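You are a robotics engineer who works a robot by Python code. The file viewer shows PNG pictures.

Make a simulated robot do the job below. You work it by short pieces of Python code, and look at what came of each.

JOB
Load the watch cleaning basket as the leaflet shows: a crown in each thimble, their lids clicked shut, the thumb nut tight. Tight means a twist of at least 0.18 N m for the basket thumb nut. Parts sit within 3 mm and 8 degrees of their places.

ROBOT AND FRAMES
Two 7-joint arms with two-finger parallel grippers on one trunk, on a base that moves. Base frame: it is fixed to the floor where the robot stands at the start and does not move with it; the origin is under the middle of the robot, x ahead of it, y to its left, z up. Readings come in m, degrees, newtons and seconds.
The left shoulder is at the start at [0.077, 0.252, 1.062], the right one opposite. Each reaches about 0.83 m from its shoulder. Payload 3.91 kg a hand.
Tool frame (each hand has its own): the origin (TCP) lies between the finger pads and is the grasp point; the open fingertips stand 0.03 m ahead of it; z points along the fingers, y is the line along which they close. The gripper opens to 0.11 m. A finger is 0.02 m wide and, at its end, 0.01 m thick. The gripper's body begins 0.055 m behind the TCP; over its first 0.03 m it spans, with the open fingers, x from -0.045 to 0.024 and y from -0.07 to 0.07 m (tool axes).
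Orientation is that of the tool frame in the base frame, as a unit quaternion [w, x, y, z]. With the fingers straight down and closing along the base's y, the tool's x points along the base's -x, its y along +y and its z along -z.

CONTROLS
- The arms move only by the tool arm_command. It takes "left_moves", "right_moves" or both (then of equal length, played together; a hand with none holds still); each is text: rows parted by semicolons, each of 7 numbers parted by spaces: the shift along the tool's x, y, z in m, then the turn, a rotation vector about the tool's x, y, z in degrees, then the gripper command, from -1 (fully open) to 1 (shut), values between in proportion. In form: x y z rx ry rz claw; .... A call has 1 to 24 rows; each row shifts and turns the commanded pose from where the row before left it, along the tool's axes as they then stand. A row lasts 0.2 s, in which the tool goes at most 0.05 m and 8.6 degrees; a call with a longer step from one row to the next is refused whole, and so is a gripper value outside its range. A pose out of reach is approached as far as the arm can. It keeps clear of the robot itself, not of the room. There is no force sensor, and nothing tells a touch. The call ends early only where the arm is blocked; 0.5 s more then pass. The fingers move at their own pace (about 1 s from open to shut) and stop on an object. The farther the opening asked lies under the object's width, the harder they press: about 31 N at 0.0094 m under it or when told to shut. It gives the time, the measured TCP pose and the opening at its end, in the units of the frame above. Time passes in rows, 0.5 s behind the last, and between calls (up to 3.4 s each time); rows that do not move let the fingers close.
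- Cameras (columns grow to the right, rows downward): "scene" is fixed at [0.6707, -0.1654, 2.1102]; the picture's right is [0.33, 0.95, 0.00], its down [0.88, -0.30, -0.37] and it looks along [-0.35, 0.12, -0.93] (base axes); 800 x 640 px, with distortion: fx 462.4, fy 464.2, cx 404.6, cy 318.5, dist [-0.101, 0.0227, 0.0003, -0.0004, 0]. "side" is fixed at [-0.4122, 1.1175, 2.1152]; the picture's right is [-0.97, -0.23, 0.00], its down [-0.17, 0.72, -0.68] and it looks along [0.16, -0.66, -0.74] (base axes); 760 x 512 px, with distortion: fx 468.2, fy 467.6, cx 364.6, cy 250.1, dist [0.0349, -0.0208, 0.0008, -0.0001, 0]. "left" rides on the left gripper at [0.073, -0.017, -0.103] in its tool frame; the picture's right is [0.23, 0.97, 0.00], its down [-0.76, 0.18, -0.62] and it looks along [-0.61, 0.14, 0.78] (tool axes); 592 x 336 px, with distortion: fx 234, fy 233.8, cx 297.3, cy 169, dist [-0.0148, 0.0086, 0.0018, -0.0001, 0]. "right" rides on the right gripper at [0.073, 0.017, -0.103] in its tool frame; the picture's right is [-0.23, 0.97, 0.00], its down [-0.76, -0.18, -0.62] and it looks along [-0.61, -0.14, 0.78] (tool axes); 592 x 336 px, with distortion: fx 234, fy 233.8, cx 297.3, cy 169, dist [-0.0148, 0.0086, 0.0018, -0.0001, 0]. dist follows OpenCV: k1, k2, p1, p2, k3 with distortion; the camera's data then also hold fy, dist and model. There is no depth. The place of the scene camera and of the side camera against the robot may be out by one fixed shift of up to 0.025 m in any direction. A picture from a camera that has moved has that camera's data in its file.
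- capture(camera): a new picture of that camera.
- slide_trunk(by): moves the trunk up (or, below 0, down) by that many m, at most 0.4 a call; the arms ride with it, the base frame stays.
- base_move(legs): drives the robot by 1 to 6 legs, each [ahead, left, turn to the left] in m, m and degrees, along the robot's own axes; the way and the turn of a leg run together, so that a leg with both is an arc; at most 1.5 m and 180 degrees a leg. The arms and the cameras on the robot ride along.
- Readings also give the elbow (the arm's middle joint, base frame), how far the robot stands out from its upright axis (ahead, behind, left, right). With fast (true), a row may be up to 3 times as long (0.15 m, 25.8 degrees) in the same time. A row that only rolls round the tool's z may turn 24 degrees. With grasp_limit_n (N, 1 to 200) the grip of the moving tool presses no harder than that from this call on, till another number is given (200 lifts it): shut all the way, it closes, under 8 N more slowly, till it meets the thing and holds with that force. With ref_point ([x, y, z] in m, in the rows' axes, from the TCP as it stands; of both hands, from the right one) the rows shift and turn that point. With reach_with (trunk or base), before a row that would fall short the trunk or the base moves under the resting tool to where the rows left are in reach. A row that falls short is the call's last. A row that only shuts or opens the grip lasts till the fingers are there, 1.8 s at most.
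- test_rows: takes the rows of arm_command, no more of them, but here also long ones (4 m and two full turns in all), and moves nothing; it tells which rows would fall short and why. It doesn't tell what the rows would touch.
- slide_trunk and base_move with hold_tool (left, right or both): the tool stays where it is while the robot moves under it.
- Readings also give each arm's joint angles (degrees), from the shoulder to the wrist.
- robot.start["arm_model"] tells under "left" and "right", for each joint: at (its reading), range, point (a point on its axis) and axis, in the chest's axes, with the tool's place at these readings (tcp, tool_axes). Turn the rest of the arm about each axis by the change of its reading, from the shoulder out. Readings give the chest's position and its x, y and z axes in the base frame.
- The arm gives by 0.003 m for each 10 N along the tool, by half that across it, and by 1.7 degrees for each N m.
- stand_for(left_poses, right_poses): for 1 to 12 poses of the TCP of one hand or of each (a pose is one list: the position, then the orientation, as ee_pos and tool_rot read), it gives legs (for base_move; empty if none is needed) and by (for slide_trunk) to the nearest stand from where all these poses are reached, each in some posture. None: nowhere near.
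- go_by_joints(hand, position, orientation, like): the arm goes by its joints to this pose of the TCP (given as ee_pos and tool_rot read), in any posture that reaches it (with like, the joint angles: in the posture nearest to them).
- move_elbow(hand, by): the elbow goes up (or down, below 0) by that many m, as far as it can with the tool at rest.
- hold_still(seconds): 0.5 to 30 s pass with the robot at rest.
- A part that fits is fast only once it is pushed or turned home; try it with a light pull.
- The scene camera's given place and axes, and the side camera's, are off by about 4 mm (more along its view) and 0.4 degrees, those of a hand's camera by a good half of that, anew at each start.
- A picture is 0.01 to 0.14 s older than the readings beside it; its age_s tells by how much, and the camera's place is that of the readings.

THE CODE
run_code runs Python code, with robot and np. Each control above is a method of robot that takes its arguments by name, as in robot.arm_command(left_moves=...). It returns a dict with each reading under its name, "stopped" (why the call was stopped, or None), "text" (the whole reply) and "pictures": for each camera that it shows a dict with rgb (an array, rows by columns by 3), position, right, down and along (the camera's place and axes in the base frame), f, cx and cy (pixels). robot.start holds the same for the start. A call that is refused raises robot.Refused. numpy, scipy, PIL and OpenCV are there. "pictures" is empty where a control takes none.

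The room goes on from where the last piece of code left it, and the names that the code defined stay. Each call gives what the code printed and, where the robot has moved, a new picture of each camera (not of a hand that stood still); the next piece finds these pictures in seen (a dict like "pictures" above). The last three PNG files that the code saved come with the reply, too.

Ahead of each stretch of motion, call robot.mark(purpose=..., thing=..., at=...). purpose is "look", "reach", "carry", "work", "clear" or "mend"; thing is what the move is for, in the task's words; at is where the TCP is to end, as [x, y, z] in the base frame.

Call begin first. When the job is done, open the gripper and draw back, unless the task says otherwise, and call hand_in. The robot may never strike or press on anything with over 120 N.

Request:
begin()

```text
The code runs in /workdir/runs/start0.
time_s: 0.0
left_ee_pos: [0.4169, 0.1108, 1.1286]
left_tool_rot: [0.0, -0.001, 1.0, 0.0]
left_width: 0.11
left_joint angles: [141.6, 27.1, -67.6, 102.2, -64.2, 115.2, -95.6]
left_elbow: [0.3657, 0.3784, 1.174]
right_ee_pos: [0.3363, -0.142, 1.0663]
right_tool_rot: [0.0, 0.0, 1.0, 0.001]
right_width: 0.1101
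right_joint angles: [128.8, 33.4, -56.5, 126.7, -61.3, 115.2, -78.5]
right_elbow: [0.3644, -0.4162, 1.1132]
trunk travel left (down, up): [-0.325, 0.189]
robot x, y, heading: [0.0031, -0.0025, 0.1]
stands out: [0.468, 0.311, 0.451, 0.49]
chest position: [0.0605, 0.0006, 1.073]
chest axes: [[0.8457, 0.0, -0.5337], [0.0, 1.0, 0.0], [0.5337, 0.0, 0.8457]]
at 0 s; pictures: scene, right, left, side
```

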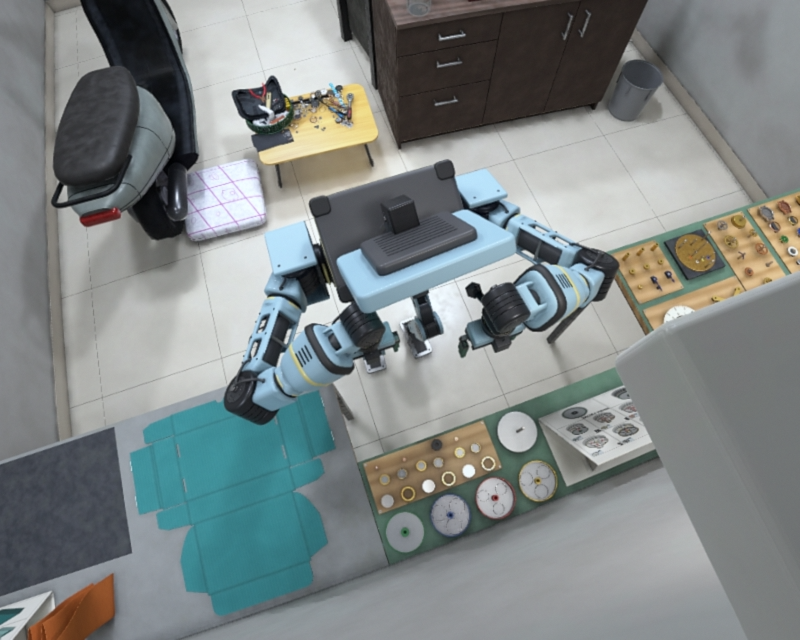

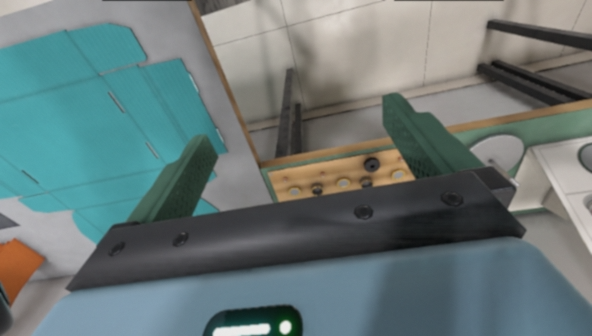

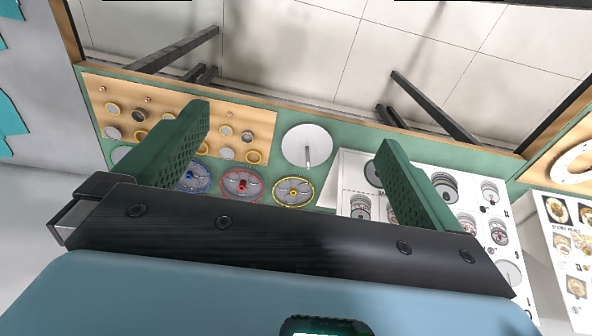

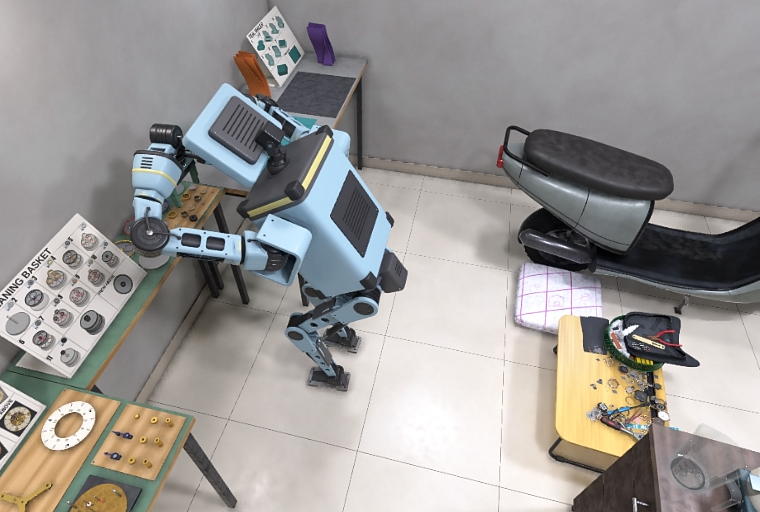

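```python
import cv2, numpy as np
from PIL import Image
P=robot.start['pictures']
print(robot.start.keys())
for k,v in P.items():
    print(k,{a:b for a,b in v.items() if a!='rgb'})
def crop(img,x0,y0,x1,y1,s,name):
    im=Image.fromarray(img[y0:y1,x0:x1]).resize(((x1-x0)*s,(y1-y0)*s),Image.BICUBIC); im.save(name)
crop(P['scene']['rgb'],350,370,670,570,4,'a.png')
crop(P['side']['rgb'],0,170,240,400,5,'b.png')
crop(P['left']['rgb'],60,60,560,330,3,'c.png')
print(robot.start['arm_model'])
```

```text
dict_keys(['stopped', 'text', 'time_s', 'left_ee_pos', 'left_tool_rot', 'left_width', 'left_joint angles', 'left_elbow', 'right_ee_pos', 'right_tool_rot', 'right_width', 'right_joint angles', 'right_elbow', 'trunk travel left (down, up)', 'robot x, y, heading', 'stands out', 'chest position', 'chest axes', 'pictures', 'arm_model'])
scene {'position': array([ 0.6707, -0.1654,  2.1102]), 'right': array([0.3252, 0.9456, 0.    ]), 'down': array([ 0.8793, -0.3024, -0.368 ]), 'along': array([-0.348 ,  0.1197, -0.9298]), 'f': 462.4, 'cx': 404.6, 'cy': 318.5, 'fy': 464.2, 'dist': array([-0.101 ,  0.0227,  0.0003, -0.0004,  0.    ]), 'model': 'radial', 'age_s': 0.042}
right {'position': array([ 0.2622, -0.1245,  1.1686]), 'right': array([ 0.2296,  0.9733, -0.0011]), 'down': array([ 0.7612, -0.1789,  0.6233]), 'along': array([ 0.6065, -0.144 , -0.7819]), 'f': 234.0, 'cx': 297.3, 'cy': 169.0, 'fy': 233.8, 'dist': array([-0.0148,  0.0086,  0.0018, -0.0001,  0.    ]), 'model': 'radial', 'age_s': 0.032}
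left {'position': array([0.3449, 0.0941, 1.2311]), 'right': array([-2.270e-01,  9.739e-01, -9.000e-04]), 'down': array([0.7615, 0.1781, 0.6231]), 'along': array([ 0.607 ,  0.1408, -0.7821]), 'f': 234.0, 'cx': 297.3, 'cy': 169.0, 'fy': 233.8, 'dist': array([-0.0148,  0.0086,  0.0018, -0.0001,  0.    ]), 'model': 'radial', 'age_s': 0.029}
side {'position': array([-0.4122,  1.1175,  2.1152]), 'right': array([-0.9724, -0.2331,  0.    ]), 'down': array([-0.1719,  0.7171, -0.6755]), 'along': array([ 0.1575, -0.6569, -0.7374]), 'f': 468.2, 'cx': 364.6, 'cy': 250.1, 'fy': 467.6, 'dist': array([ 0.0349, -0.0208,  0.0008, -0.0001,  0.    ]), 'model': 'radial', 'age_s': 0.023}
{'left': {'at': [141.64, 27.13, -67.61, 102.21, -64.18, 115.16, -95.57], 'range': [[-66.0, 170.0], [-23.0, 147.0], [-147.0, 147.0], [2.0, 144.0], [-164.0, 164.0], [-115.0, 115.0], [-172.0, 172.0]], 'point': [[0.02, 0.182, 0.0], [0.02, 0.252, 0.0], [0.0751, 0.2975, 0.0697], [0.2027, 0.379, 0.2493], [0.2036, 0.2987, 0.3133], [0.1716, 0.1105, 0.3982], [0.201, 0.1105, 0.3517]], 'axis': [[0.0, -1.0, 0.0], [-0.7842, 0.0, 0.6205], [-0.5523, -0.4559, -0.6979], [0.8328, -0.339, -0.4376], [0.153, 0.9007, -0.4066], [0.8416, 0.0968, 0.5313], [-0.5339, 0.0003, 0.8456]], 'slides': [False, False, False, False, False, False, False], 'tcp': [0.2731, 0.1104, 0.2376], 'tool_axes': [[-0.8456, 0.0003, -0.5339], [0.0004, 1.0, -0.0001], [0.5339, -0.0003, -0.8456]]}, 'right': {'at': [128.83, 33.42, -56.52, 126.67, -61.28, 115.16, -78.53], 'range': [[-66.0, 170.0], [-23.0, 147.0], [-147.0, 147.0], [2.0, 144.0], [-164.0, 164.0], [-115.0, 115.0], [-172.0, 172.0]], 'point': [[0.02, -0.182, 0.0], [0.02, -0.252, 0.0], [0.0849, -0.307, 0.0523], [0.2368, -0.4144, 0.1957], [0.2154, -0.328, 0.247], [0.1363, -0.1426, 0.302], [0.1656, -0.1426,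 0.2555]], 'axis': [[0.0, -1.0, 0.0], [0.627, 0.0, -0.779], [0.6502, -0.5507, 0.5234], [-0.7596, -0.4605, 0.4592], [-0.3787, 0.8873, 0.2632], [-0.8287, -0.1985, -0.5233], [0.534, -0.0004, -0.8455]], 'slides': [False, False, False, False, False, False, False], 'tcp': [0.2377, -0.1427, 0.1414], 'tool_axes': [[-0.8455, 0.0004, -0.534], [0.0005, 1.0, -0.0002], [0.534, -0.0004, -0.8455]]}}
at 0 s; pictures: a.png, b.png, c.png
```

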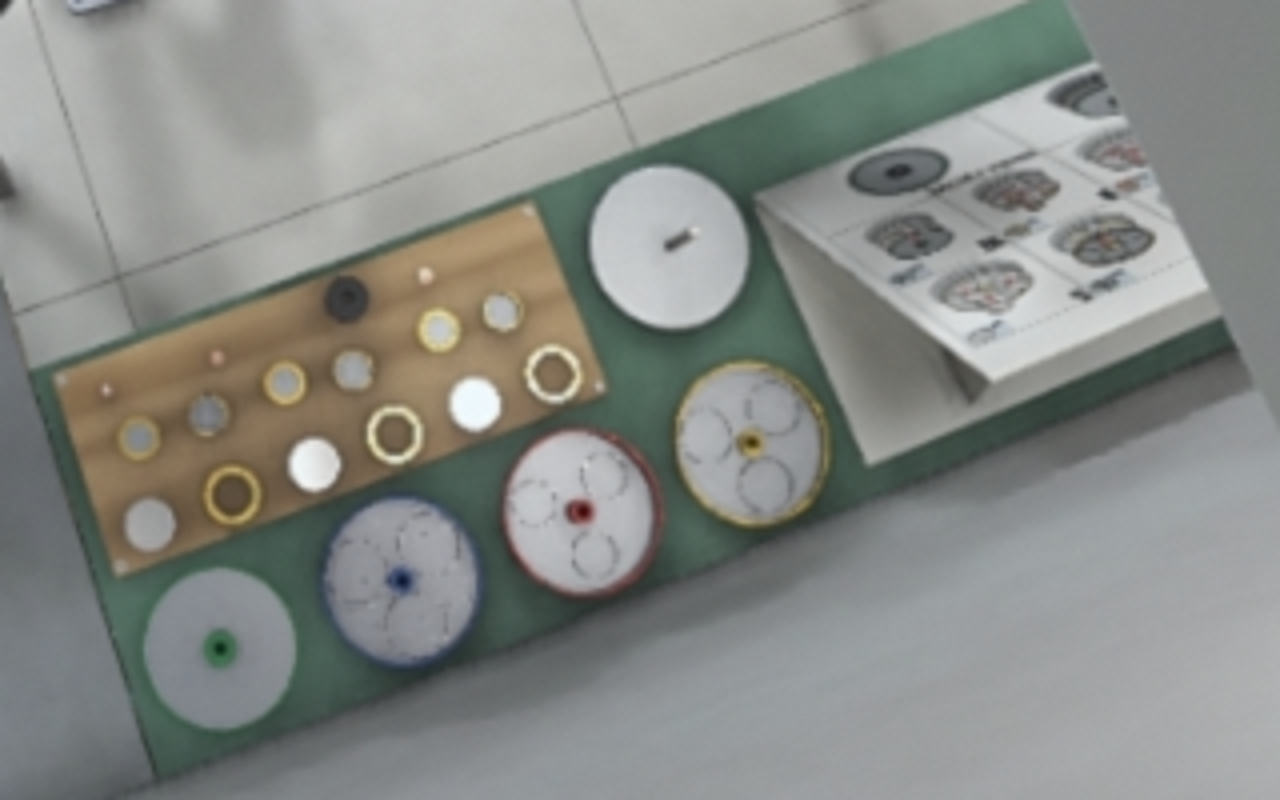

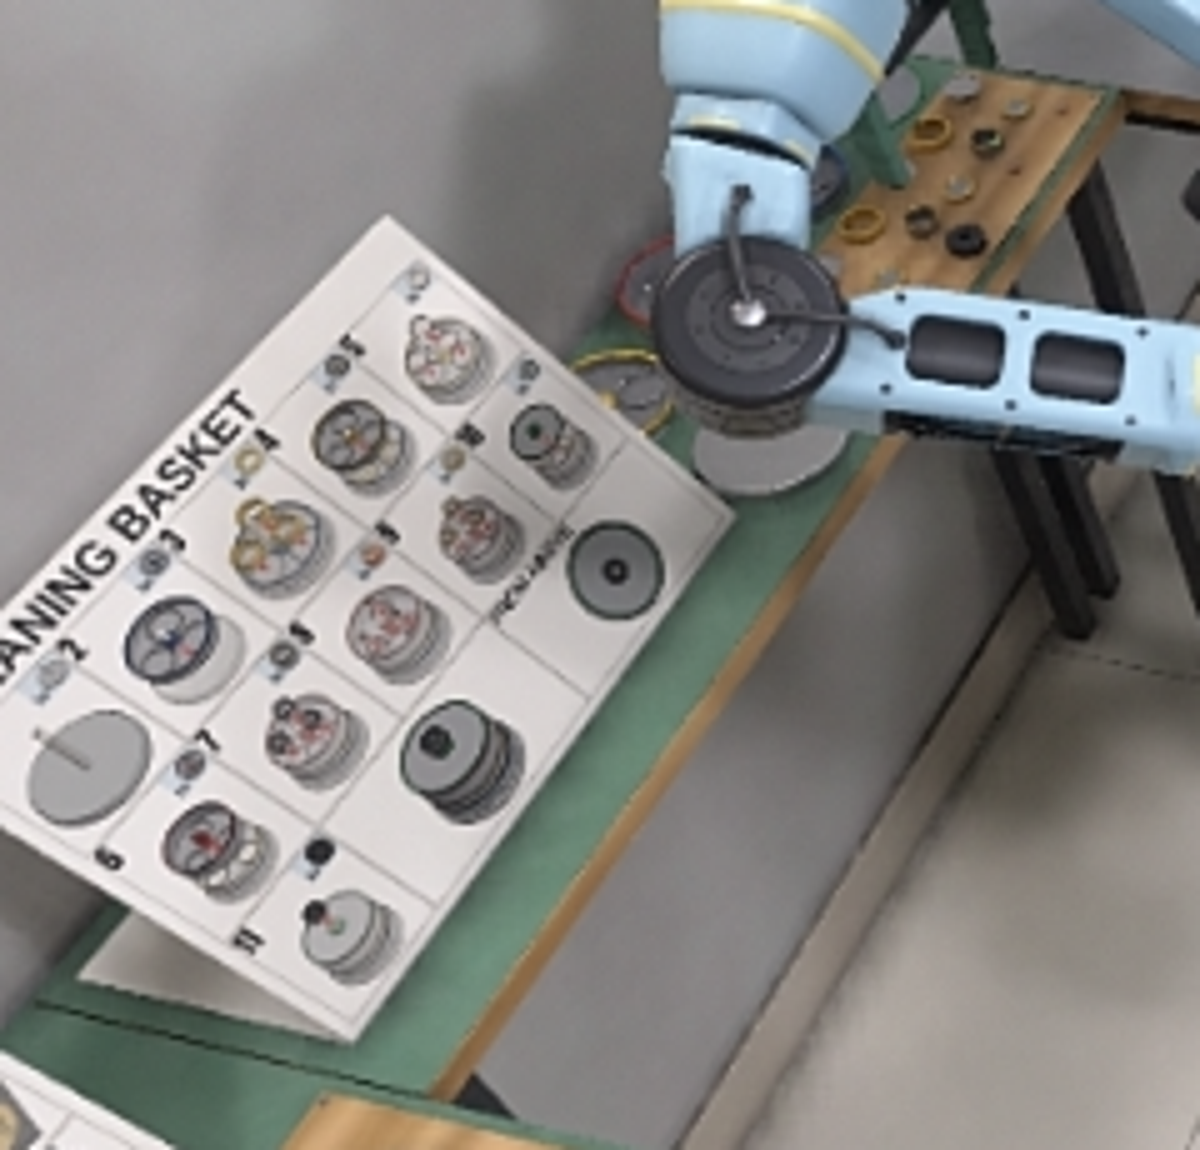

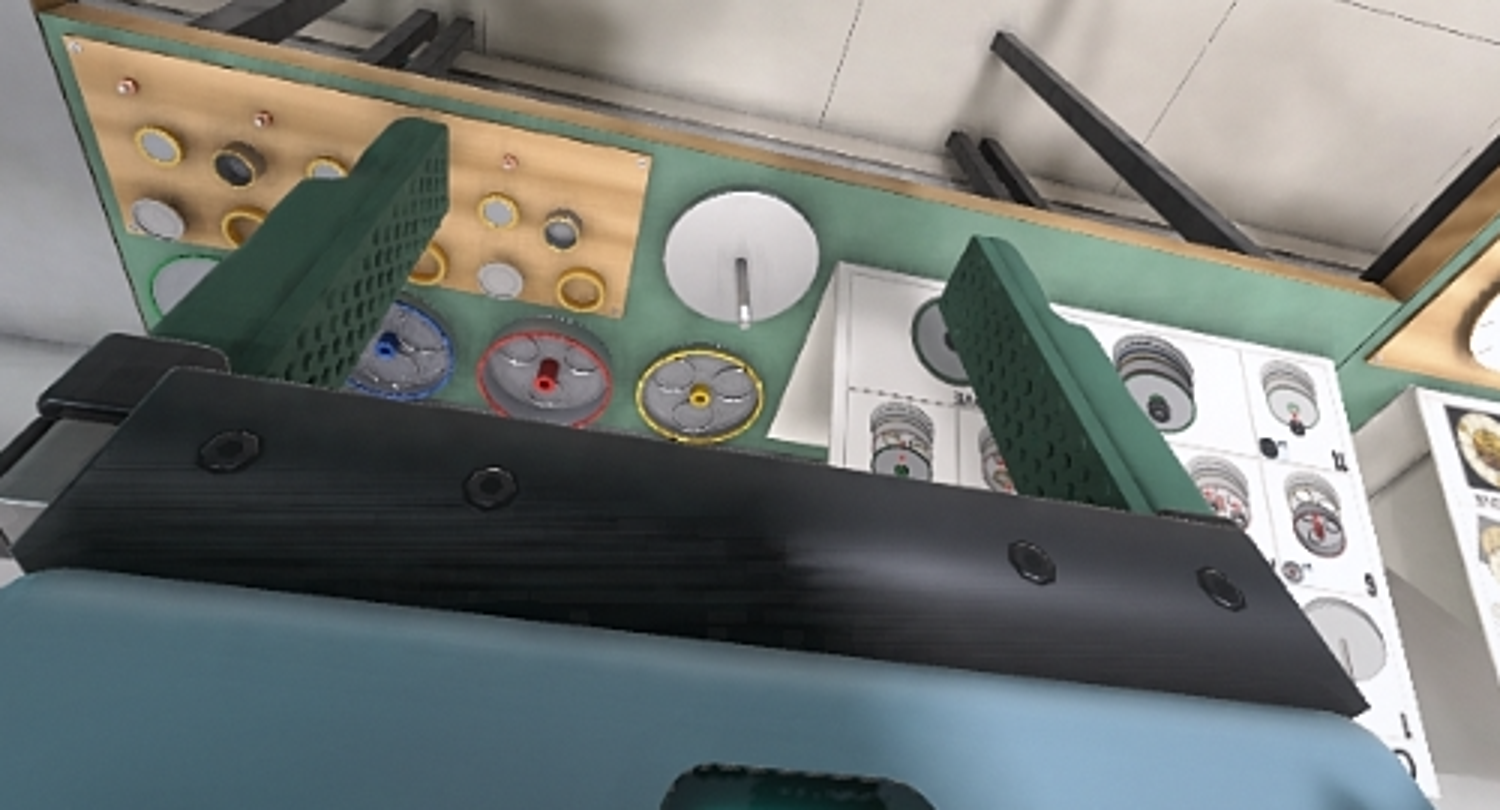

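```python
from scipy.spatial.transform import Rotation as R
from scipy.optimize import least_squares
def Kd(c): return np.array([[c['f'],0,c['cx']],[0,c.get('fy',c['f']),c['cy']],[0,0,1.]]), np.array(c['dist'],float)
def Rc(c):
    M=np.array([c['right'],c['down'],c['along']],float)
    u,s,vt=np.linalg.svd(M); return u@vt
def proj(c,X):
    X=np.atleast_2d(np.array(X,float)); K,d=Kd(c)
    Xc=(X-c['position'])@Rc(c).T
    x=Xc[:,0]/Xc[:,2]; y=Xc[:,1]/Xc[:,2]; r2=x*x+y*y
    k=1+d[0]*r2+d[1]*r2**2+d[4]*r2**3
    xd=x*k+2*d[2]*x*y+d[3]*(r2+2*x*x); yd=y*k+d[2]*(r2+2*y*y)+2*d[3]*x*y
    return np.stack([K[0,0]*xd+K[0,2],K[1,1]*yd+K[1,2]],1)
def ray(c,uv):
    K,d=Kd(c); uv=np.atleast_2d(np.array(uv,float))
    n=cv2.undistortPointsIter(uv.reshape(-1,1,2),K,d,None,None,(cv2.TERM_CRITERIA_COUNT|cv2.TERM_CRITERIA_EPS,50,1e-9)).reshape(-1,2)
    v=np.c_[n,np.ones(len(n))]@Rc(c)
    return v/np.linalg.norm(v,axis=1,keepdims=True)
def onz(c,uv,z):
    v=ray(c,uv); t=(z-c['position'][2])/v[:,2]
    return c['position']+v*t[:,None]
def tri(obs):
    A=np.zeros((3,3));b=np.zeros(3)
    for c,uv in obs:
        v=ray(c,uv)[0]; M=np.eye(3)-np.outer(v,v); A+=M; b+=M@c['position']
    X=np.linalg.solve(A,b)
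    return X,[np.round(proj(c,X)[0]-uv,1) for c,uv in obs]
np.set_printoptions(precision=4,suppress=True,linewidth=160)
sc=lambda x,y:np.array([350+(x+.5)/4-.5,370+(y+.5)/4-.5])
sd=lambda x,y:np.array([0+(x+.5)/5-.5,170+(y+.5)/5-.5])
lf=lambda x,y:np.array([60+(x+.5)/3-.5,60+(y+.5)/3-.5])
S,D,L,Rr=P['scene'],P['side'],P['left'],P['right']
print('board screw',tri([(S,sc(62,380)),(L,lf(76,47))]))
print('board screw',tri([(S,sc(528,210)),(L,lf(642,162))]))
print('board screw',tri([(S,sc(599,386)),(L,lf(613,311))]))
print('crown1',tri([(S,sc(106,390)),(L,lf(127,87))]))
print('crown3',tri([(S,sc(425,274)),(L,lf(510,161))]))
print('yellow hub',tri([(S,sc(751,442)),(L,lf(700,397))]))
print('red hub',tri([(S,sc(581,512)),(L,lf(546,383))]))
print('post top',tri([(S,sc(694,234)),(L,lf(744,325))]))
print('post bot',tri([(S,sc(668,245)),(L,lf(741,261))]))
print('leaflet bottom corner',tri([(S,sc(756,197)),(L,lf(838,262)),(D,sd(737,517))]))
print('leaflet top corner',tri([(S,sc(993,382)),(D,sd(387,214))]))
print('leaflet bottom corner 2',tri([(L,lf(1333,358)),(D,sd(355,1043))]))
print('nut',tri([(S,sc(347,298)),(D,sd(966,238)),(Rr,np.array([372,164]))]))
```

```text
board screw (array([ 0.5505, -0.238 ,  0.8123]), [array([-0.3, -0.2]), array([0.6, 0.5])])
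board screw (array([0.5471, 0.0987, 0.8169]), [array([-1.8,  0. ]), array([2.2, 1.5])])
board screw (array([0.6731, 0.099 , 0.813 ]), [array([-2.4,  0.2]), array([2.5, 1.4])])
crown1 (array([ 0.5666, -0.2117,  0.8176]), [array([-0.4, -0.2]), array([0.6, 0.5])])
crown3 (array([0.564 , 0.016 , 0.8195]), [array([-1.4, -0.2]), array([1.7, 1.3])])
yellow hub (array([0.7432, 0.1816, 0.8149]), [array([-2.3,  0.6]), array([2.3, 1. ])])
red hub (array([0.7439, 0.0559, 0.8274]), [array([-1.7,  0.1]), array([1.7, 0.9])])
post top (array([0.6063, 0.1803, 0.8877]), [array([-2.1,  0.7]), array([2.9, 1.2])])
post bot (array([0.6032, 0.1796, 0.8196]), [array([-2.1,  0.5]), array([2.6, 1.2])])
leaflet bottom corner (array([0.5939, 0.2504, 0.8156]), [array([-2.8,  1. ]), array([3.4, 2.6]), array([0.6, 0.4])])
leaflet top corner (array([0.7444, 0.2522, 1.0815]), [array([-1.2, -0.6]), array([-1. ,  0.1])])
leaflet bottom corner 2 (array([0.5955, 0.6657, 0.8082]), [array([-0.3,  2.3]), array([2. , 0.7])])
nut (array([ 0.563 , -0.0433,  0.8206]), [array([-2.3,  0.7]), array([1.4, 1.4]), array([3.6, 3.8])])
at 0 s; pictures: none, as the robot has not moved
```

```python
def rect(c,O,U,V,W,H,img=None):
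    # O origin(top-left), U right vector (full), V down vector(full)
    a,b=np.meshgrid((np.arange(W)+.5)/W,(np.arange(H)+.5)/H)
    X=O+a.reshape(-1,1)*U+b.reshape(-1,1)*V
    uv=proj(c,X).astype(np.float32)
    return cv2.remap(c['rgb'] if img is None else img,uv[:,0].reshape(H,W),uv[:,1].reshape(H,W),cv2.INTER_CUBIC)
ims=[robot.capture(camera='side')['pictures']['side']['rgb'].astype(float) for i in range(6)]
avg=np.mean(ims,0).clip(0,255).astype(np.uint8)
O=np.array([0.7444,0.668,1.0815]);U=np.array([0,-0.418,0]);V=np.array([0.594-0.7444,0,0.812-1.0815])
Image.fromarray(rect(D,O,U,V,1400,1040,avg)).save('a.png')
Image.fromarray(rect(L,O,U,V,1400,1040)).save('b.png')
Image.fromarray(rect(S,O,U,V,1400,1040)).save('c.png')
```

```text
at 0 s; pictures: a.png, b.png, c.png
```

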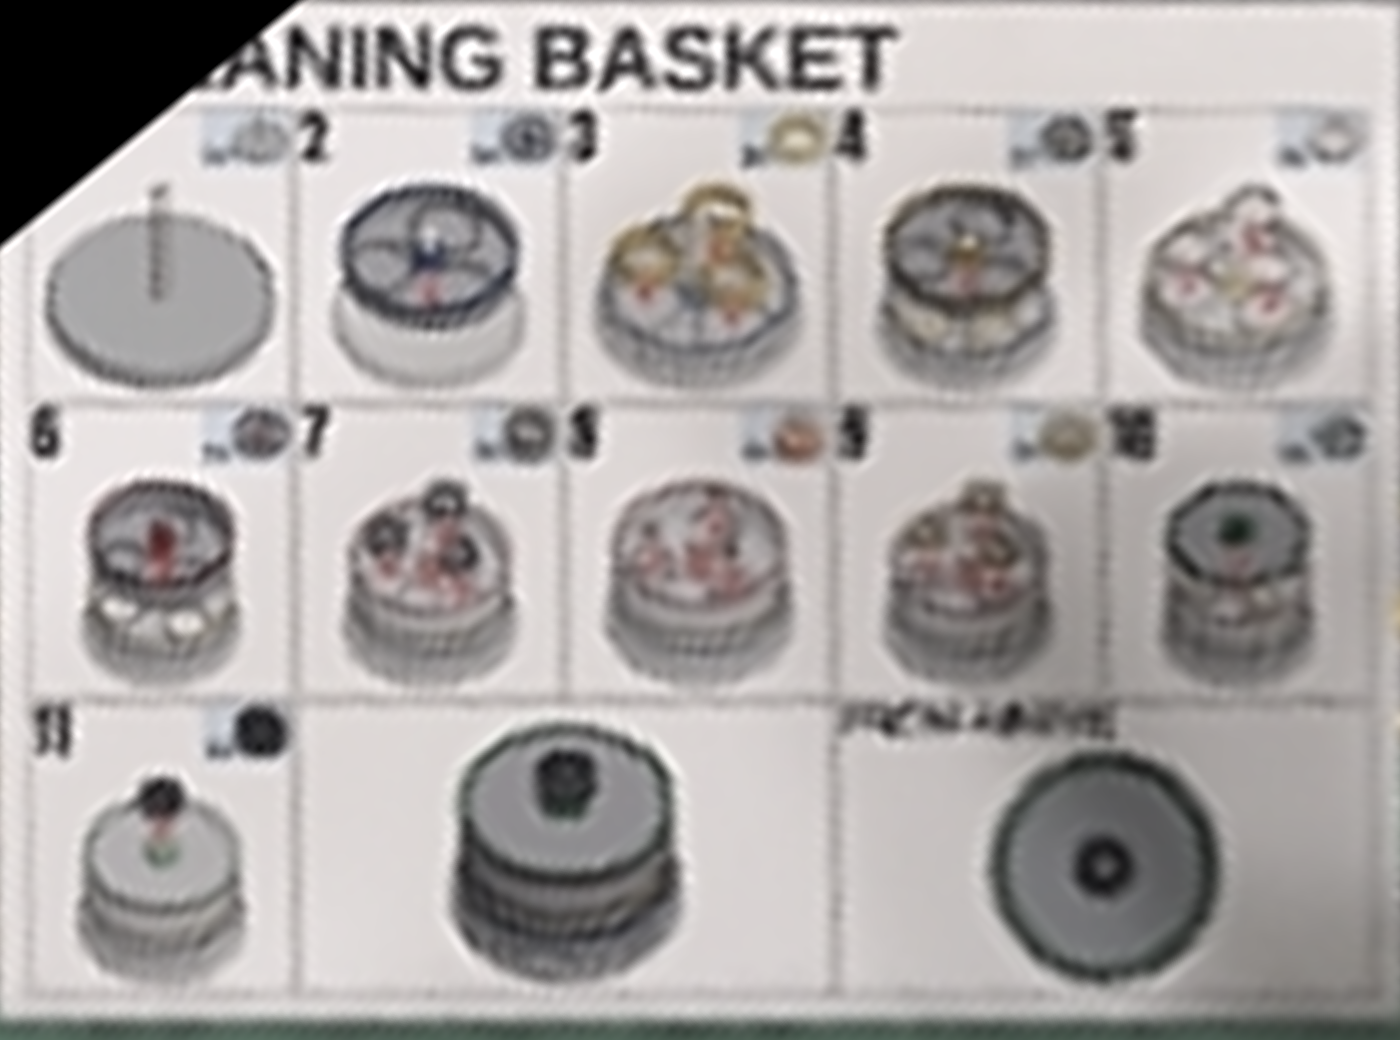

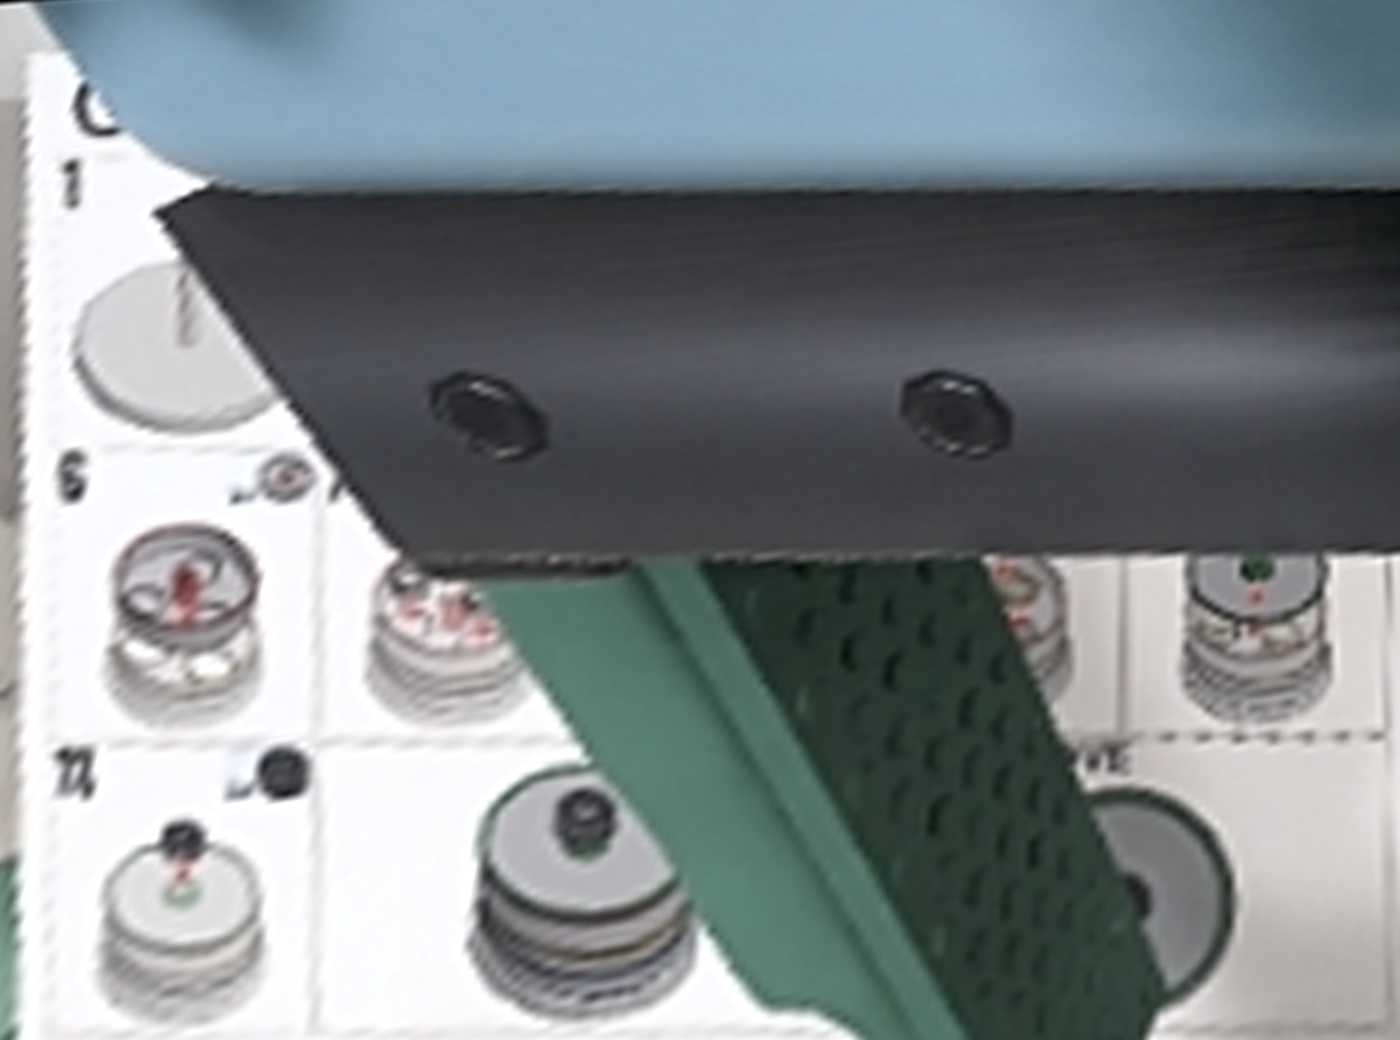

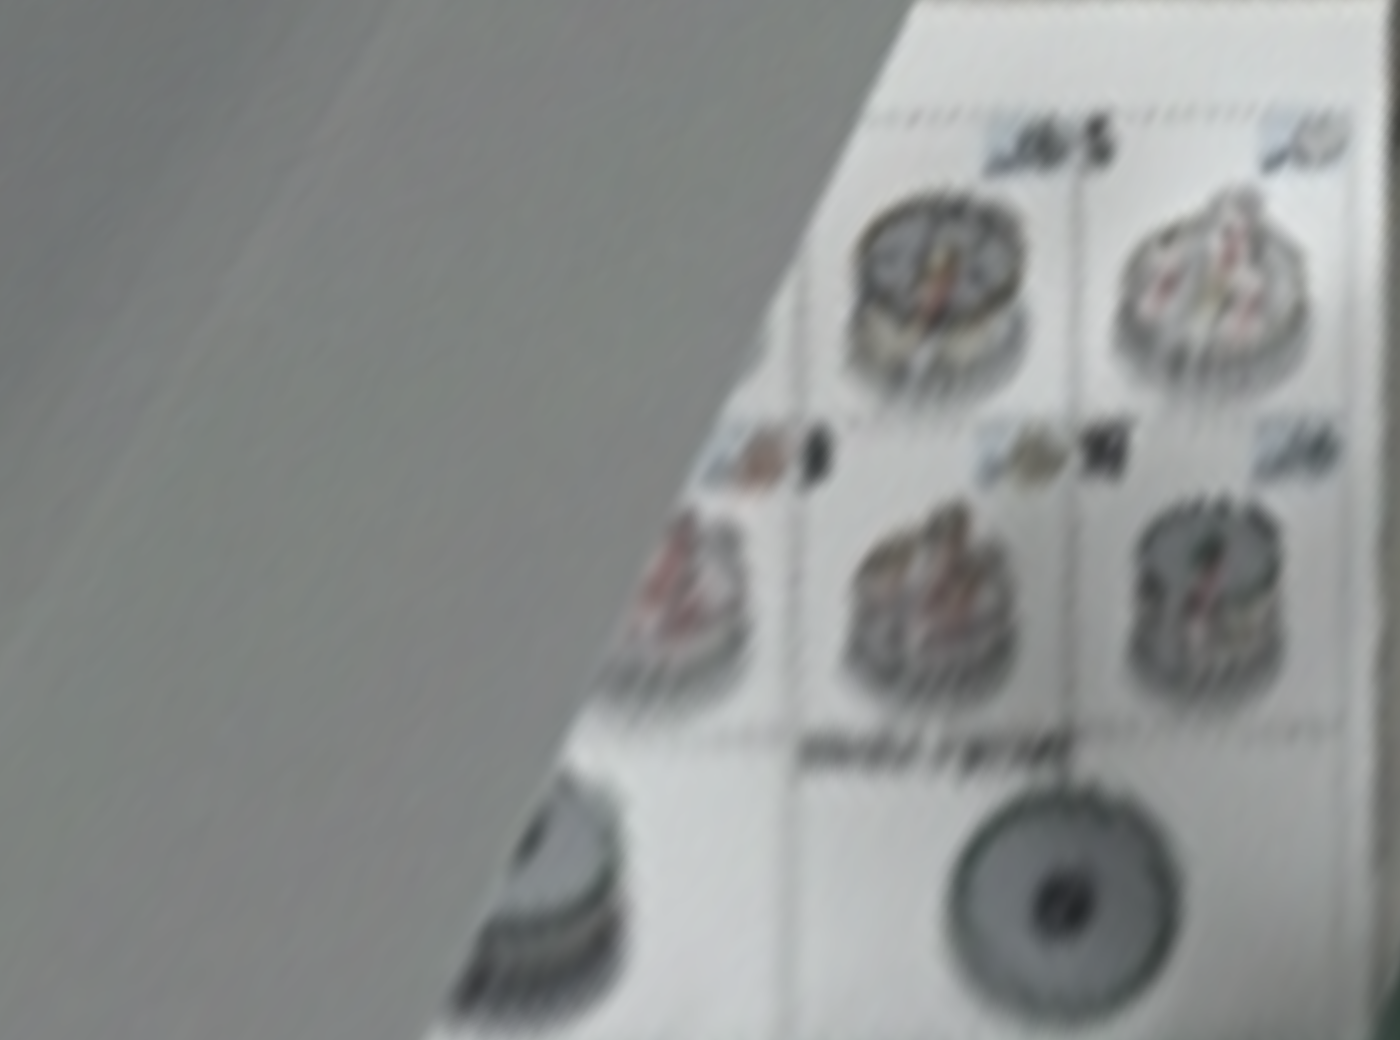

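```python
def top(c,x0,x1,y0,y1,z,ppm,img=None,grid=0.05):
    # picture: right = -y, up = +x
    W=int((y1-y0)*ppm);H=int((x1-x0)*ppm)
    im=rect(c,np.array([x1,y1,z]),np.array([0,y0-y1,0]),np.array([x0-x1,0,0]),W,H,img).copy()
    if grid:
        for x in np.arange(np.ceil(x0/grid)*grid,x1,grid):
            r=int((x1-x)*ppm); cv2.line(im,(0,r),(12,r),(255,0,0),1); cv2.putText(im,'%.3f'%x,(14,r+4),0,0.4,(255,0,0),1)
        for y in np.arange(np.ceil(y0/grid)*grid,y1,grid):
            cc=int((y1-y)*ppm); cv2.line(im,(cc,0),(cc,12),(255,0,0),1); cv2.putText(im,'%.3f'%y,(cc-18,24),0,0.4,(255,0,0),1)
    return im
def avgcap(cam,n=6):
    cs=[robot.capture(camera=cam)['pictures'][cam] for i in range(n)]
    c=dict(cs[0]); c['rgb']=np.mean([a['rgb'].astype(float) for a in cs],0).round().clip(0,255).astype(np.uint8); return c
S0=avgcap('scene');L0=avgcap('left');R0=avgcap('right');D0=avgcap('side')
Image.fromarray(top(S0,0.48,0.86,-0.3,0.32,0.815,2400)).save('a.png')
Image.fromarray(top(L0,0.48,0.86,-0.3,0.32,0.815,2400)).save('b.png')
Image.fromarray(top(R0,0.48,0.86,-0.3,0.32,0.815,2400)).save('c.png')
q=[0,0,1,0]
ps=[[0.745,0.18,0.85]+q,[0.745,-0.2,0.85]+q,[0.565,-0.21,0.85]+q,[0.605,0.18,0.95]+q,[0.605,0.18,0.85]+q,[0.745,-0.2,0.95]+q]
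for k in ['left_poses','right_poses']:
    r=robot.stand_for(**{k:ps}); print(r['text'] if r else r)
```

```text
legs: [[0.075, 0.0, 0.0], [0.0, 0.0, -60.0]]
by: 0.0
legs: [[0.225, 0.225, 0.0]]
by: 0.0
at 0 s; pictures: scene, side, a.png, b.png, c.png
```

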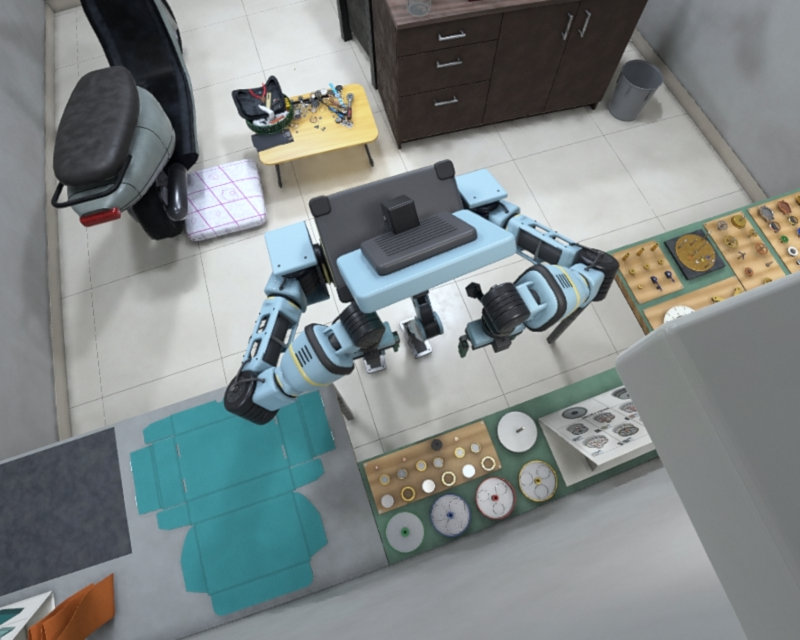

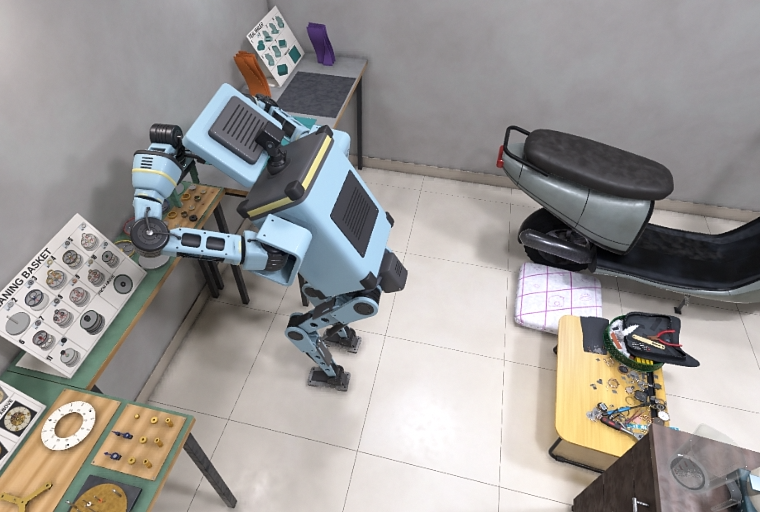

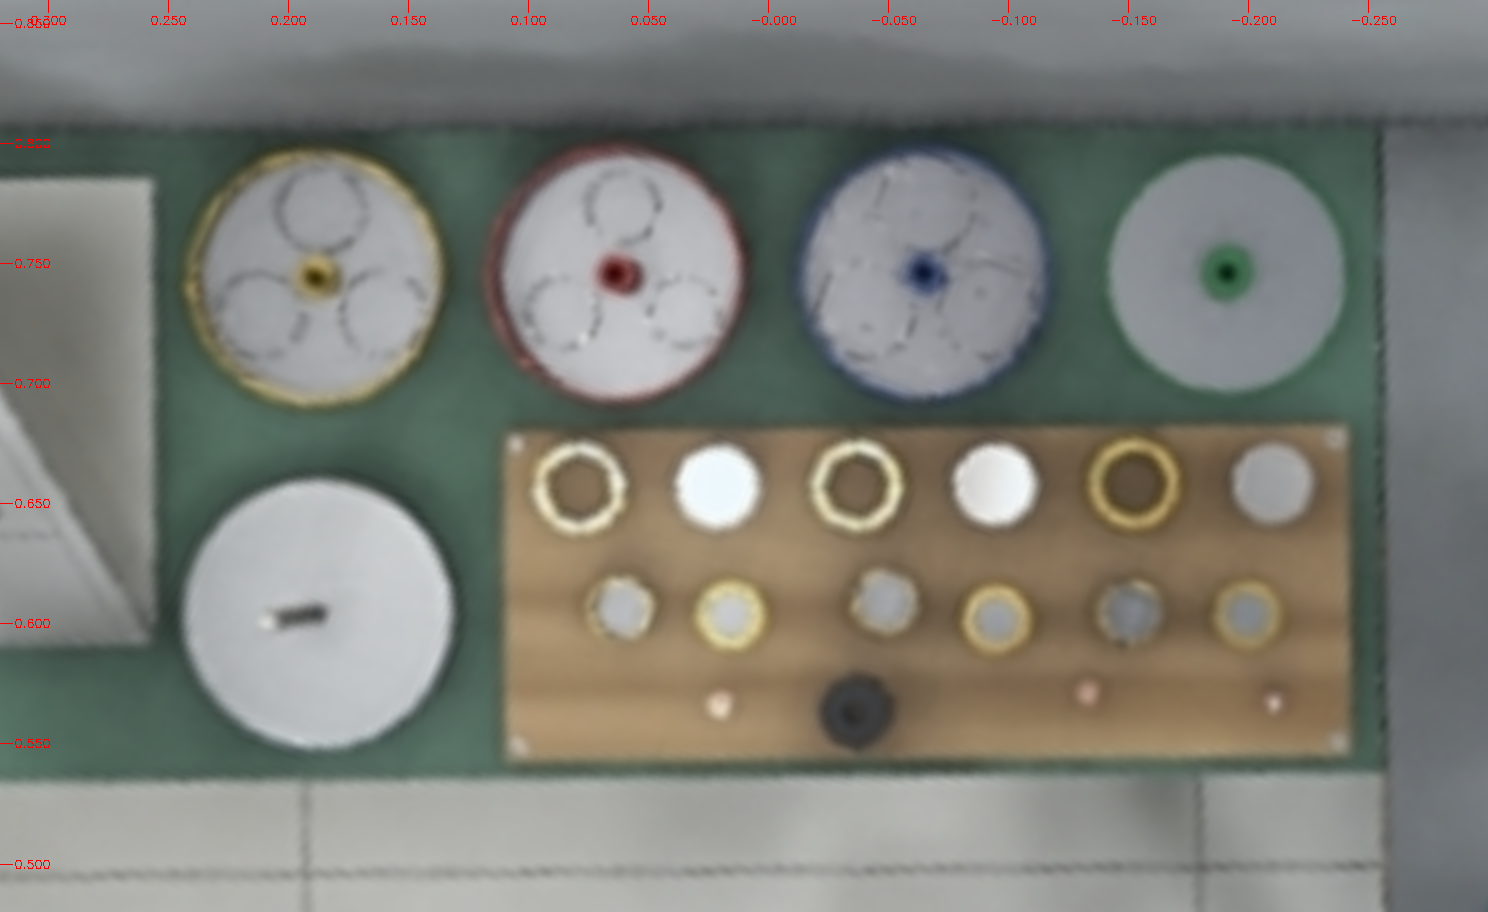

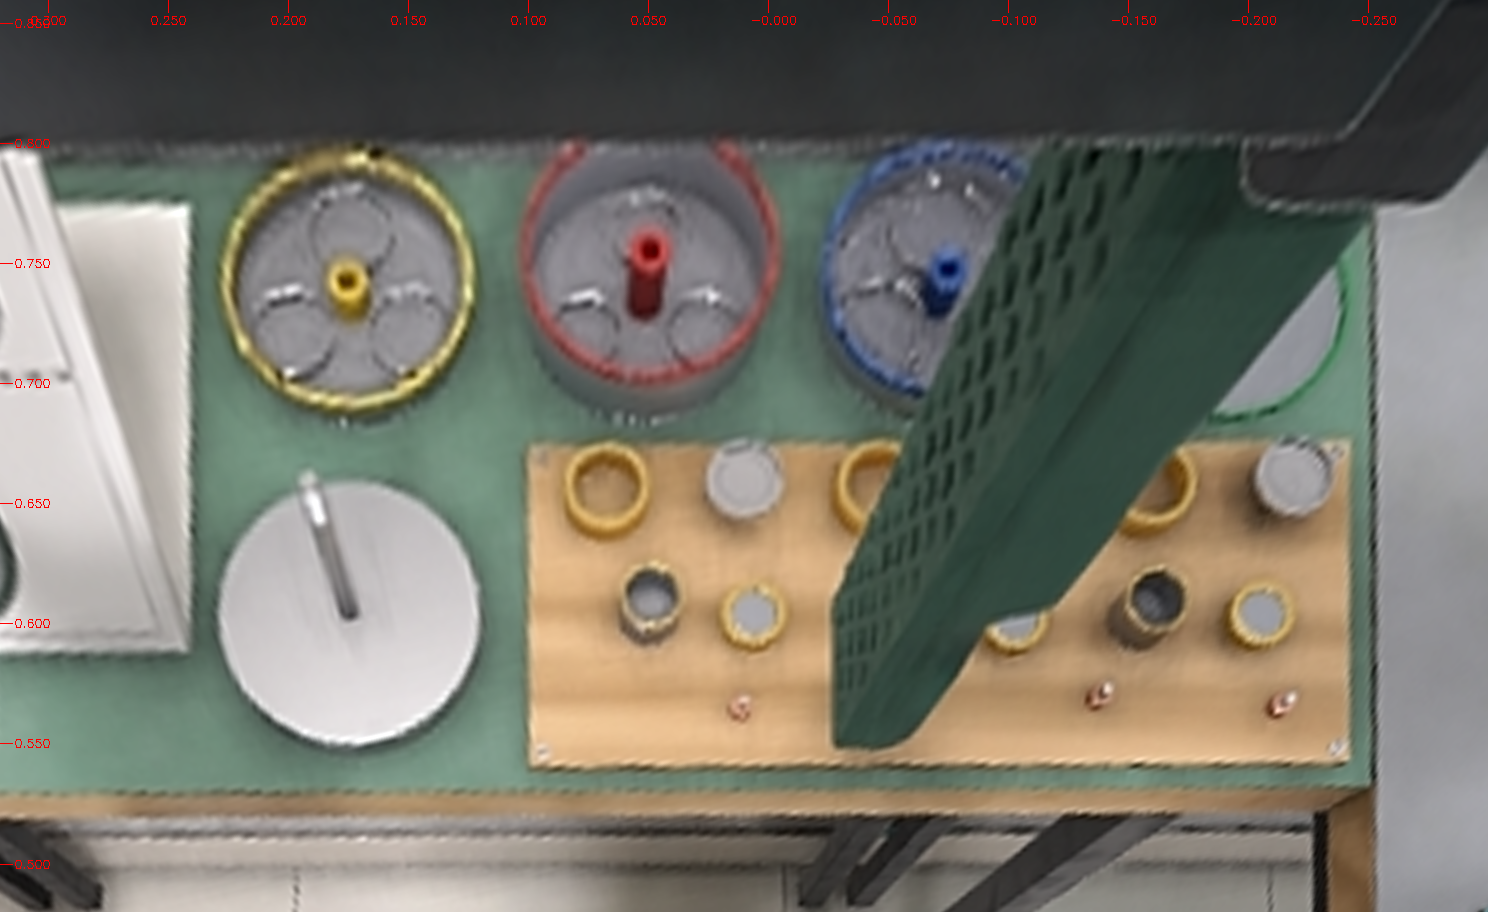

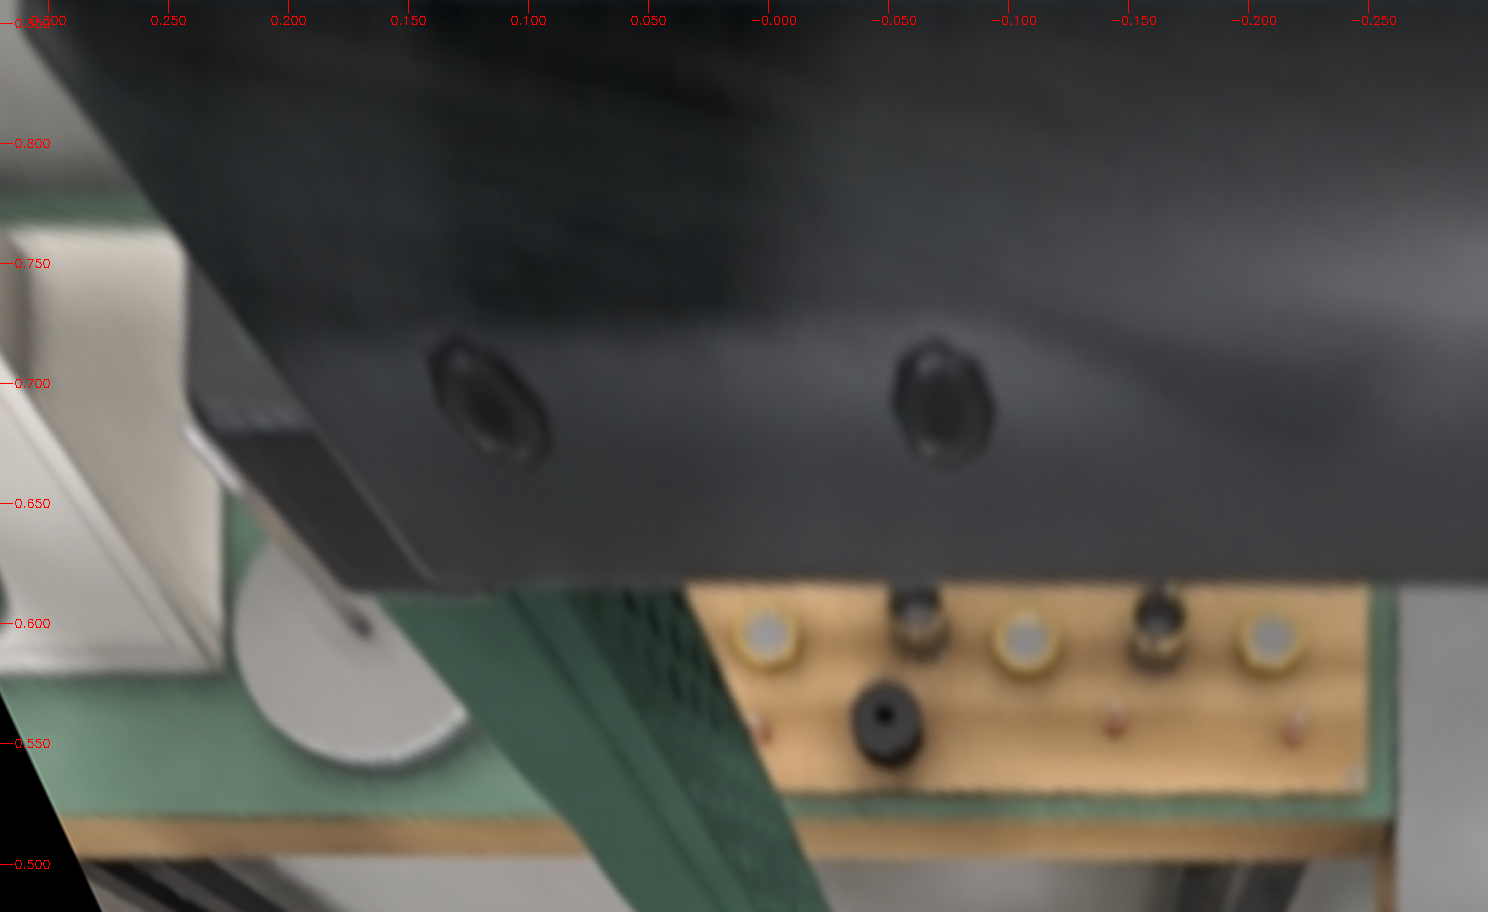

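```python
AM=robot.start['arm_model']
st=robot.start
print(st['left_ee_pos'],st['left_tool_rot'],st['left_width'],st['robot x, y, heading'],st['left_joint angles'])
def q2R(q): return R.from_quat([q[1],q[2],q[3],q[0]]).as_matrix()
def R2q(M):
    q=R.from_matrix(M).as_quat(); return [q[3],q[0],q[1],q[2]]
RD=np.array([[-1,0,0],[0,1,0],[0,0,-1.]])
def Rt(yaw=0,tilt=0,roll=0):
    # yaw about base z (ccw), tilt>0: wrist leans to the camera side (tool +x)
    return R.from_euler('z',yaw,degrees=True).as_matrix()@R.from_euler('y',-tilt,degrees=True).as_matrix()@RD@R.from_euler('x',roll,degrees=True).as_matrix()
def fk(hand,q,cp,ca):
    m=AM[hand]; Rm=np.eye(3); t=np.zeros(3); pts=[]
    for i in range(7):
        a=np.array(m['axis'][i]);a/=np.linalg.norm(a); p=np.array(m['point'][i])
        pts.append(Rm@p+t)
        Ri=R.from_rotvec(a*np.radians(q[i]-m['at'][i])).as_matrix()
        t=t+Rm@(p-Ri@p); Rm=Rm@Ri
    tcp=Rm@np.array(m['tcp'])+t; ax=Rm@np.array(m['tool_axes']).T
    C=np.array(ca).T
    return C@tcp+cp,C@ax,[C@p+cp for p in pts]
def ik(hand,p,M,q0,cp,ca):
    rg=np.array(AM[hand]['range']);q0=np.clip(q0,rg[:,0]+.1,rg[:,1]-.1)
    mid=rg.mean(1);hw=(rg[:,1]-rg[:,0])/2
    def f(q):
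        a,b,_=fk(hand,q,cp,ca)
        return np.r_[(a-p)*100,R.from_matrix(b.T@M).as_rotvec()*30,0.05*((q-mid)/hw)**3,0.0003*(q-q0)]
    s=least_squares(f,q0,bounds=(rg[:,0],rg[:,1]))
    a,b,pts=fk(hand,s.x,cp,ca)
    return s.x,np.linalg.norm(a-p),pts
print(fk('left',st['left_joint angles'],np.array(st['chest position']),st['chest axes'])[:2])
print(Rt(0,20))
T=[('leaf',[0.52,0.42,1.02],Rt(0,35)),('blue',[0.735,-0.07,0.84],Rt(0,15)),('post',[0.605,0.18,0.93],Rt(0,15)),('ring3',[0.66,-0.16,0.835],Rt(0,0)),
('p0',[0.635,0.18,0.84],Rt(0,0)),('p1',[0.59,0.206,0.84],Rt(-60,0)),('p2',[0.59,0.154,0.84],Rt(60,0)),('p2h',[0.59,0.154,0.94],Rt(60,0)),('back3',[0.66,-0.215,0.835],Rt(0,0)),('back3y',[0.66,-0.215,0.835],Rt(60,0)),('back3y-',[0.66,-0.215,0.835],Rt(-60,0)),('crown',[0.567,-0.215,0.835],Rt(0,0)),('green',[0.735,-0.2,0.84],Rt(0,15)),('yellow',[0.735,0.175,0.84],Rt(45,20)),('nut',[0.605,0.18,0.91],Rt(100,0)),('nut2',[0.605,0.18,0.91],Rt(-100,0))]
for b in [(0.15,-0.15),(0.2,-0.1)]:
    cp=np.array(st['chest position'])+[b[0],b[1],0]; print(b)
    q=np.array(st['left_joint angles'])
    for n,p,M in T:
        q,e,pts=ik('left',np.array(p),M,q,cp,st['chest axes']); print(n,q.round(0),round(e,4),pts[3].round(2),pts[5].round(2))
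```

```text
[0.4169, 0.1108, 1.1286] [0.0, -0.001, 1.0, 0.0] 0.11 [0.0031, -0.0025, 0.1] [141.6, 27.1, -67.6, 102.2, -64.2, 115.2, -95.6]
(array([0.4183, 0.111 , 1.128 ]), array([[-1.0001,  0.0011, -0.0002],
       [ 0.0011,  1.    ,  0.0004],
       [ 0.0002,  0.0004, -1.0001]]))
[[-0.9397  0.      0.342 ]
 [ 0.      1.      0.    ]
 [-0.342   0.     -0.9397]]
(0.15, -0.15)
leaf [ 149.  111.  -87.  118.  -90.   85. -172.] 0.0037 [0.15 0.42 1.02] [0.41 0.41 1.18]
blue [ 122.   23.  -97.   91. -104.   78. -109.] 0.0 [0.55 0.2  1.06] [ 0.69 -0.07  1.02]
post [ 123.   72.  -81.  127.  -96.   89. -126.] 0.0 [0.36 0.41 1.07] [0.56 0.18 1.11]
ring3 [ 122.   10.  -96.   87.  -90.   84. -103.] 0.0 [0.56 0.13 1.06] [ 0.66 -0.16  1.02]
p0 [ 119.   63.  -92.  110.  -93.   86. -133.] 0.0 [0.41 0.39 1.05] [0.63 0.18 1.03]
p1 [ 162.   57. -147.  127.  -94.   62. -172.] 0.0365 [0.39 0.37 1.17] [0.56 0.16 1.02]
p2 [ 126.   65. -101.  121.  -92.   83.  -64.] 0.0 [0.4  0.39 1.07] [0.59 0.15 1.03]
p2h [132.  65. -89. 120. -82.  96. -64.] 0.0 [0.4  0.39 1.09] [0.59 0.15 1.13]
back3 [ 122.    0.  -97.   77.  -88.   83. -103.] 0.0 [0.56 0.08 1.06] [ 0.66 -0.21  1.02]
back3y [123.   0. -98.  77. -88.  83. -43.] 0.0 [0.56 0.07 1.06] [ 0.66 -0.22  1.02]
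back3y- [ 122.    0.  -97.   77.  -88.   83. -163.] 0.0 [0.56 0.08 1.06] [ 0.66 -0.21  1.02]
crown [124.   3. -98.  98. -89.  82. -85.] 0.0 [0.56 0.09 1.07] [ 0.57 -0.21  1.02]
green [ 123.    1.  -98.   73. -101.   78. -106.] 0.0 [0.56 0.08 1.06] [ 0.69 -0.2   1.02]
yellow [ 122.   50.  -97.   98. -111.   84.  -84.] 0.0 [0.46 0.34 1.06] [0.69 0.13 1.02]
nut [127.  67. -88. 117. -86.  94. -30.] 0.0 [0.39 0.4  1.08] [0.6  0.18 1.1 ]
nut2 [127.  67. -89. 117. -86.  94. 130.] 0.0 [0.39 0.4  1.08] [0.61 0.18 1.1 ]
(0.2, -0.1)
leaf [ 127.  122.  -68.  131.  -81.   76. -169.] 0.0 [0.13 0.45 1.06] [0.41 0.42 1.18]
blue [ 122.   18.  -97.   98. -106.   81.  -98.] 0.0 [0.6  0.23 1.06] [ 0.69 -0.07  1.02]
post [ 126.   70.  -82.  138.  -95.   91. -112.] 0.0 [0.42 0.45 1.07] [0.56 0.18 1.11]
ring3 [122.   3. -97.  90. -90.  83. -93.] 0.0 [0.61 0.14 1.06] [ 0.66 -0.16  1.02]
p0 [ 119.   62.  -93.  123.  -94.   86. -119.] 0.0 [0.46 0.43 1.05] [0.63 0.18 1.03]
p1 [ 164.   57. -147.  134.  -90.   62. -172.] 0.0119 [0.44 0.42 1.17] [0.58 0.19 1.03]
p2 [ 127.   62. -102.  132.  -94.   83.  -49.] 0.0 [0.46 0.43 1.07] [0.59 0.15 1.03]
p2h [133.  62. -88. 131. -79.  95. -50.] 0.0 [0.46 0.43 1.1 ] [0.59 0.15 1.13]
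back3 [122.  -6. -97.  79. -89.  83. -95.] 0.0 [0.61 0.09 1.06] [ 0.66 -0.21  1.02]
back3y [123.  -6. -97.  79. -88.  83. -35.] 0.0 [0.6  0.09 1.06] [ 0.66 -0.22  1.02]
back3y- [ 122.   -6.  -97.   79.  -89.   83. -155.] 0.0 [0.61 0.09 1.06] [ 0.66 -0.21  1.02]
crown [124.  -6. -98.  97. -89.  82. -77.] 0.0 [0.61 0.09 1.07] [ 0.57 -0.21  1.02]
green [ 124.   -5.  -99.   76. -102.   80.  -97.] 0.0 [0.61 0.1  1.07] [ 0.69 -0.2   1.02]
yellow [ 124.   49. -100.  111. -111.   88.  -71.] 0.0 [0.52 0.38 1.07] [0.69 0.13 1.02]
nut [128.  65. -89. 129. -84.  93. -16.] 0.0 [0.44 0.44 1.08] [0.6  0.18 1.1 ]
nut2 [128.  65. -89. 129. -84.  93. 144.] 0.0 [0.44 0.44 1.08] [0.61 0.18 1.1 ]
at 0 s; pictures: none, as the robot has not moved
```

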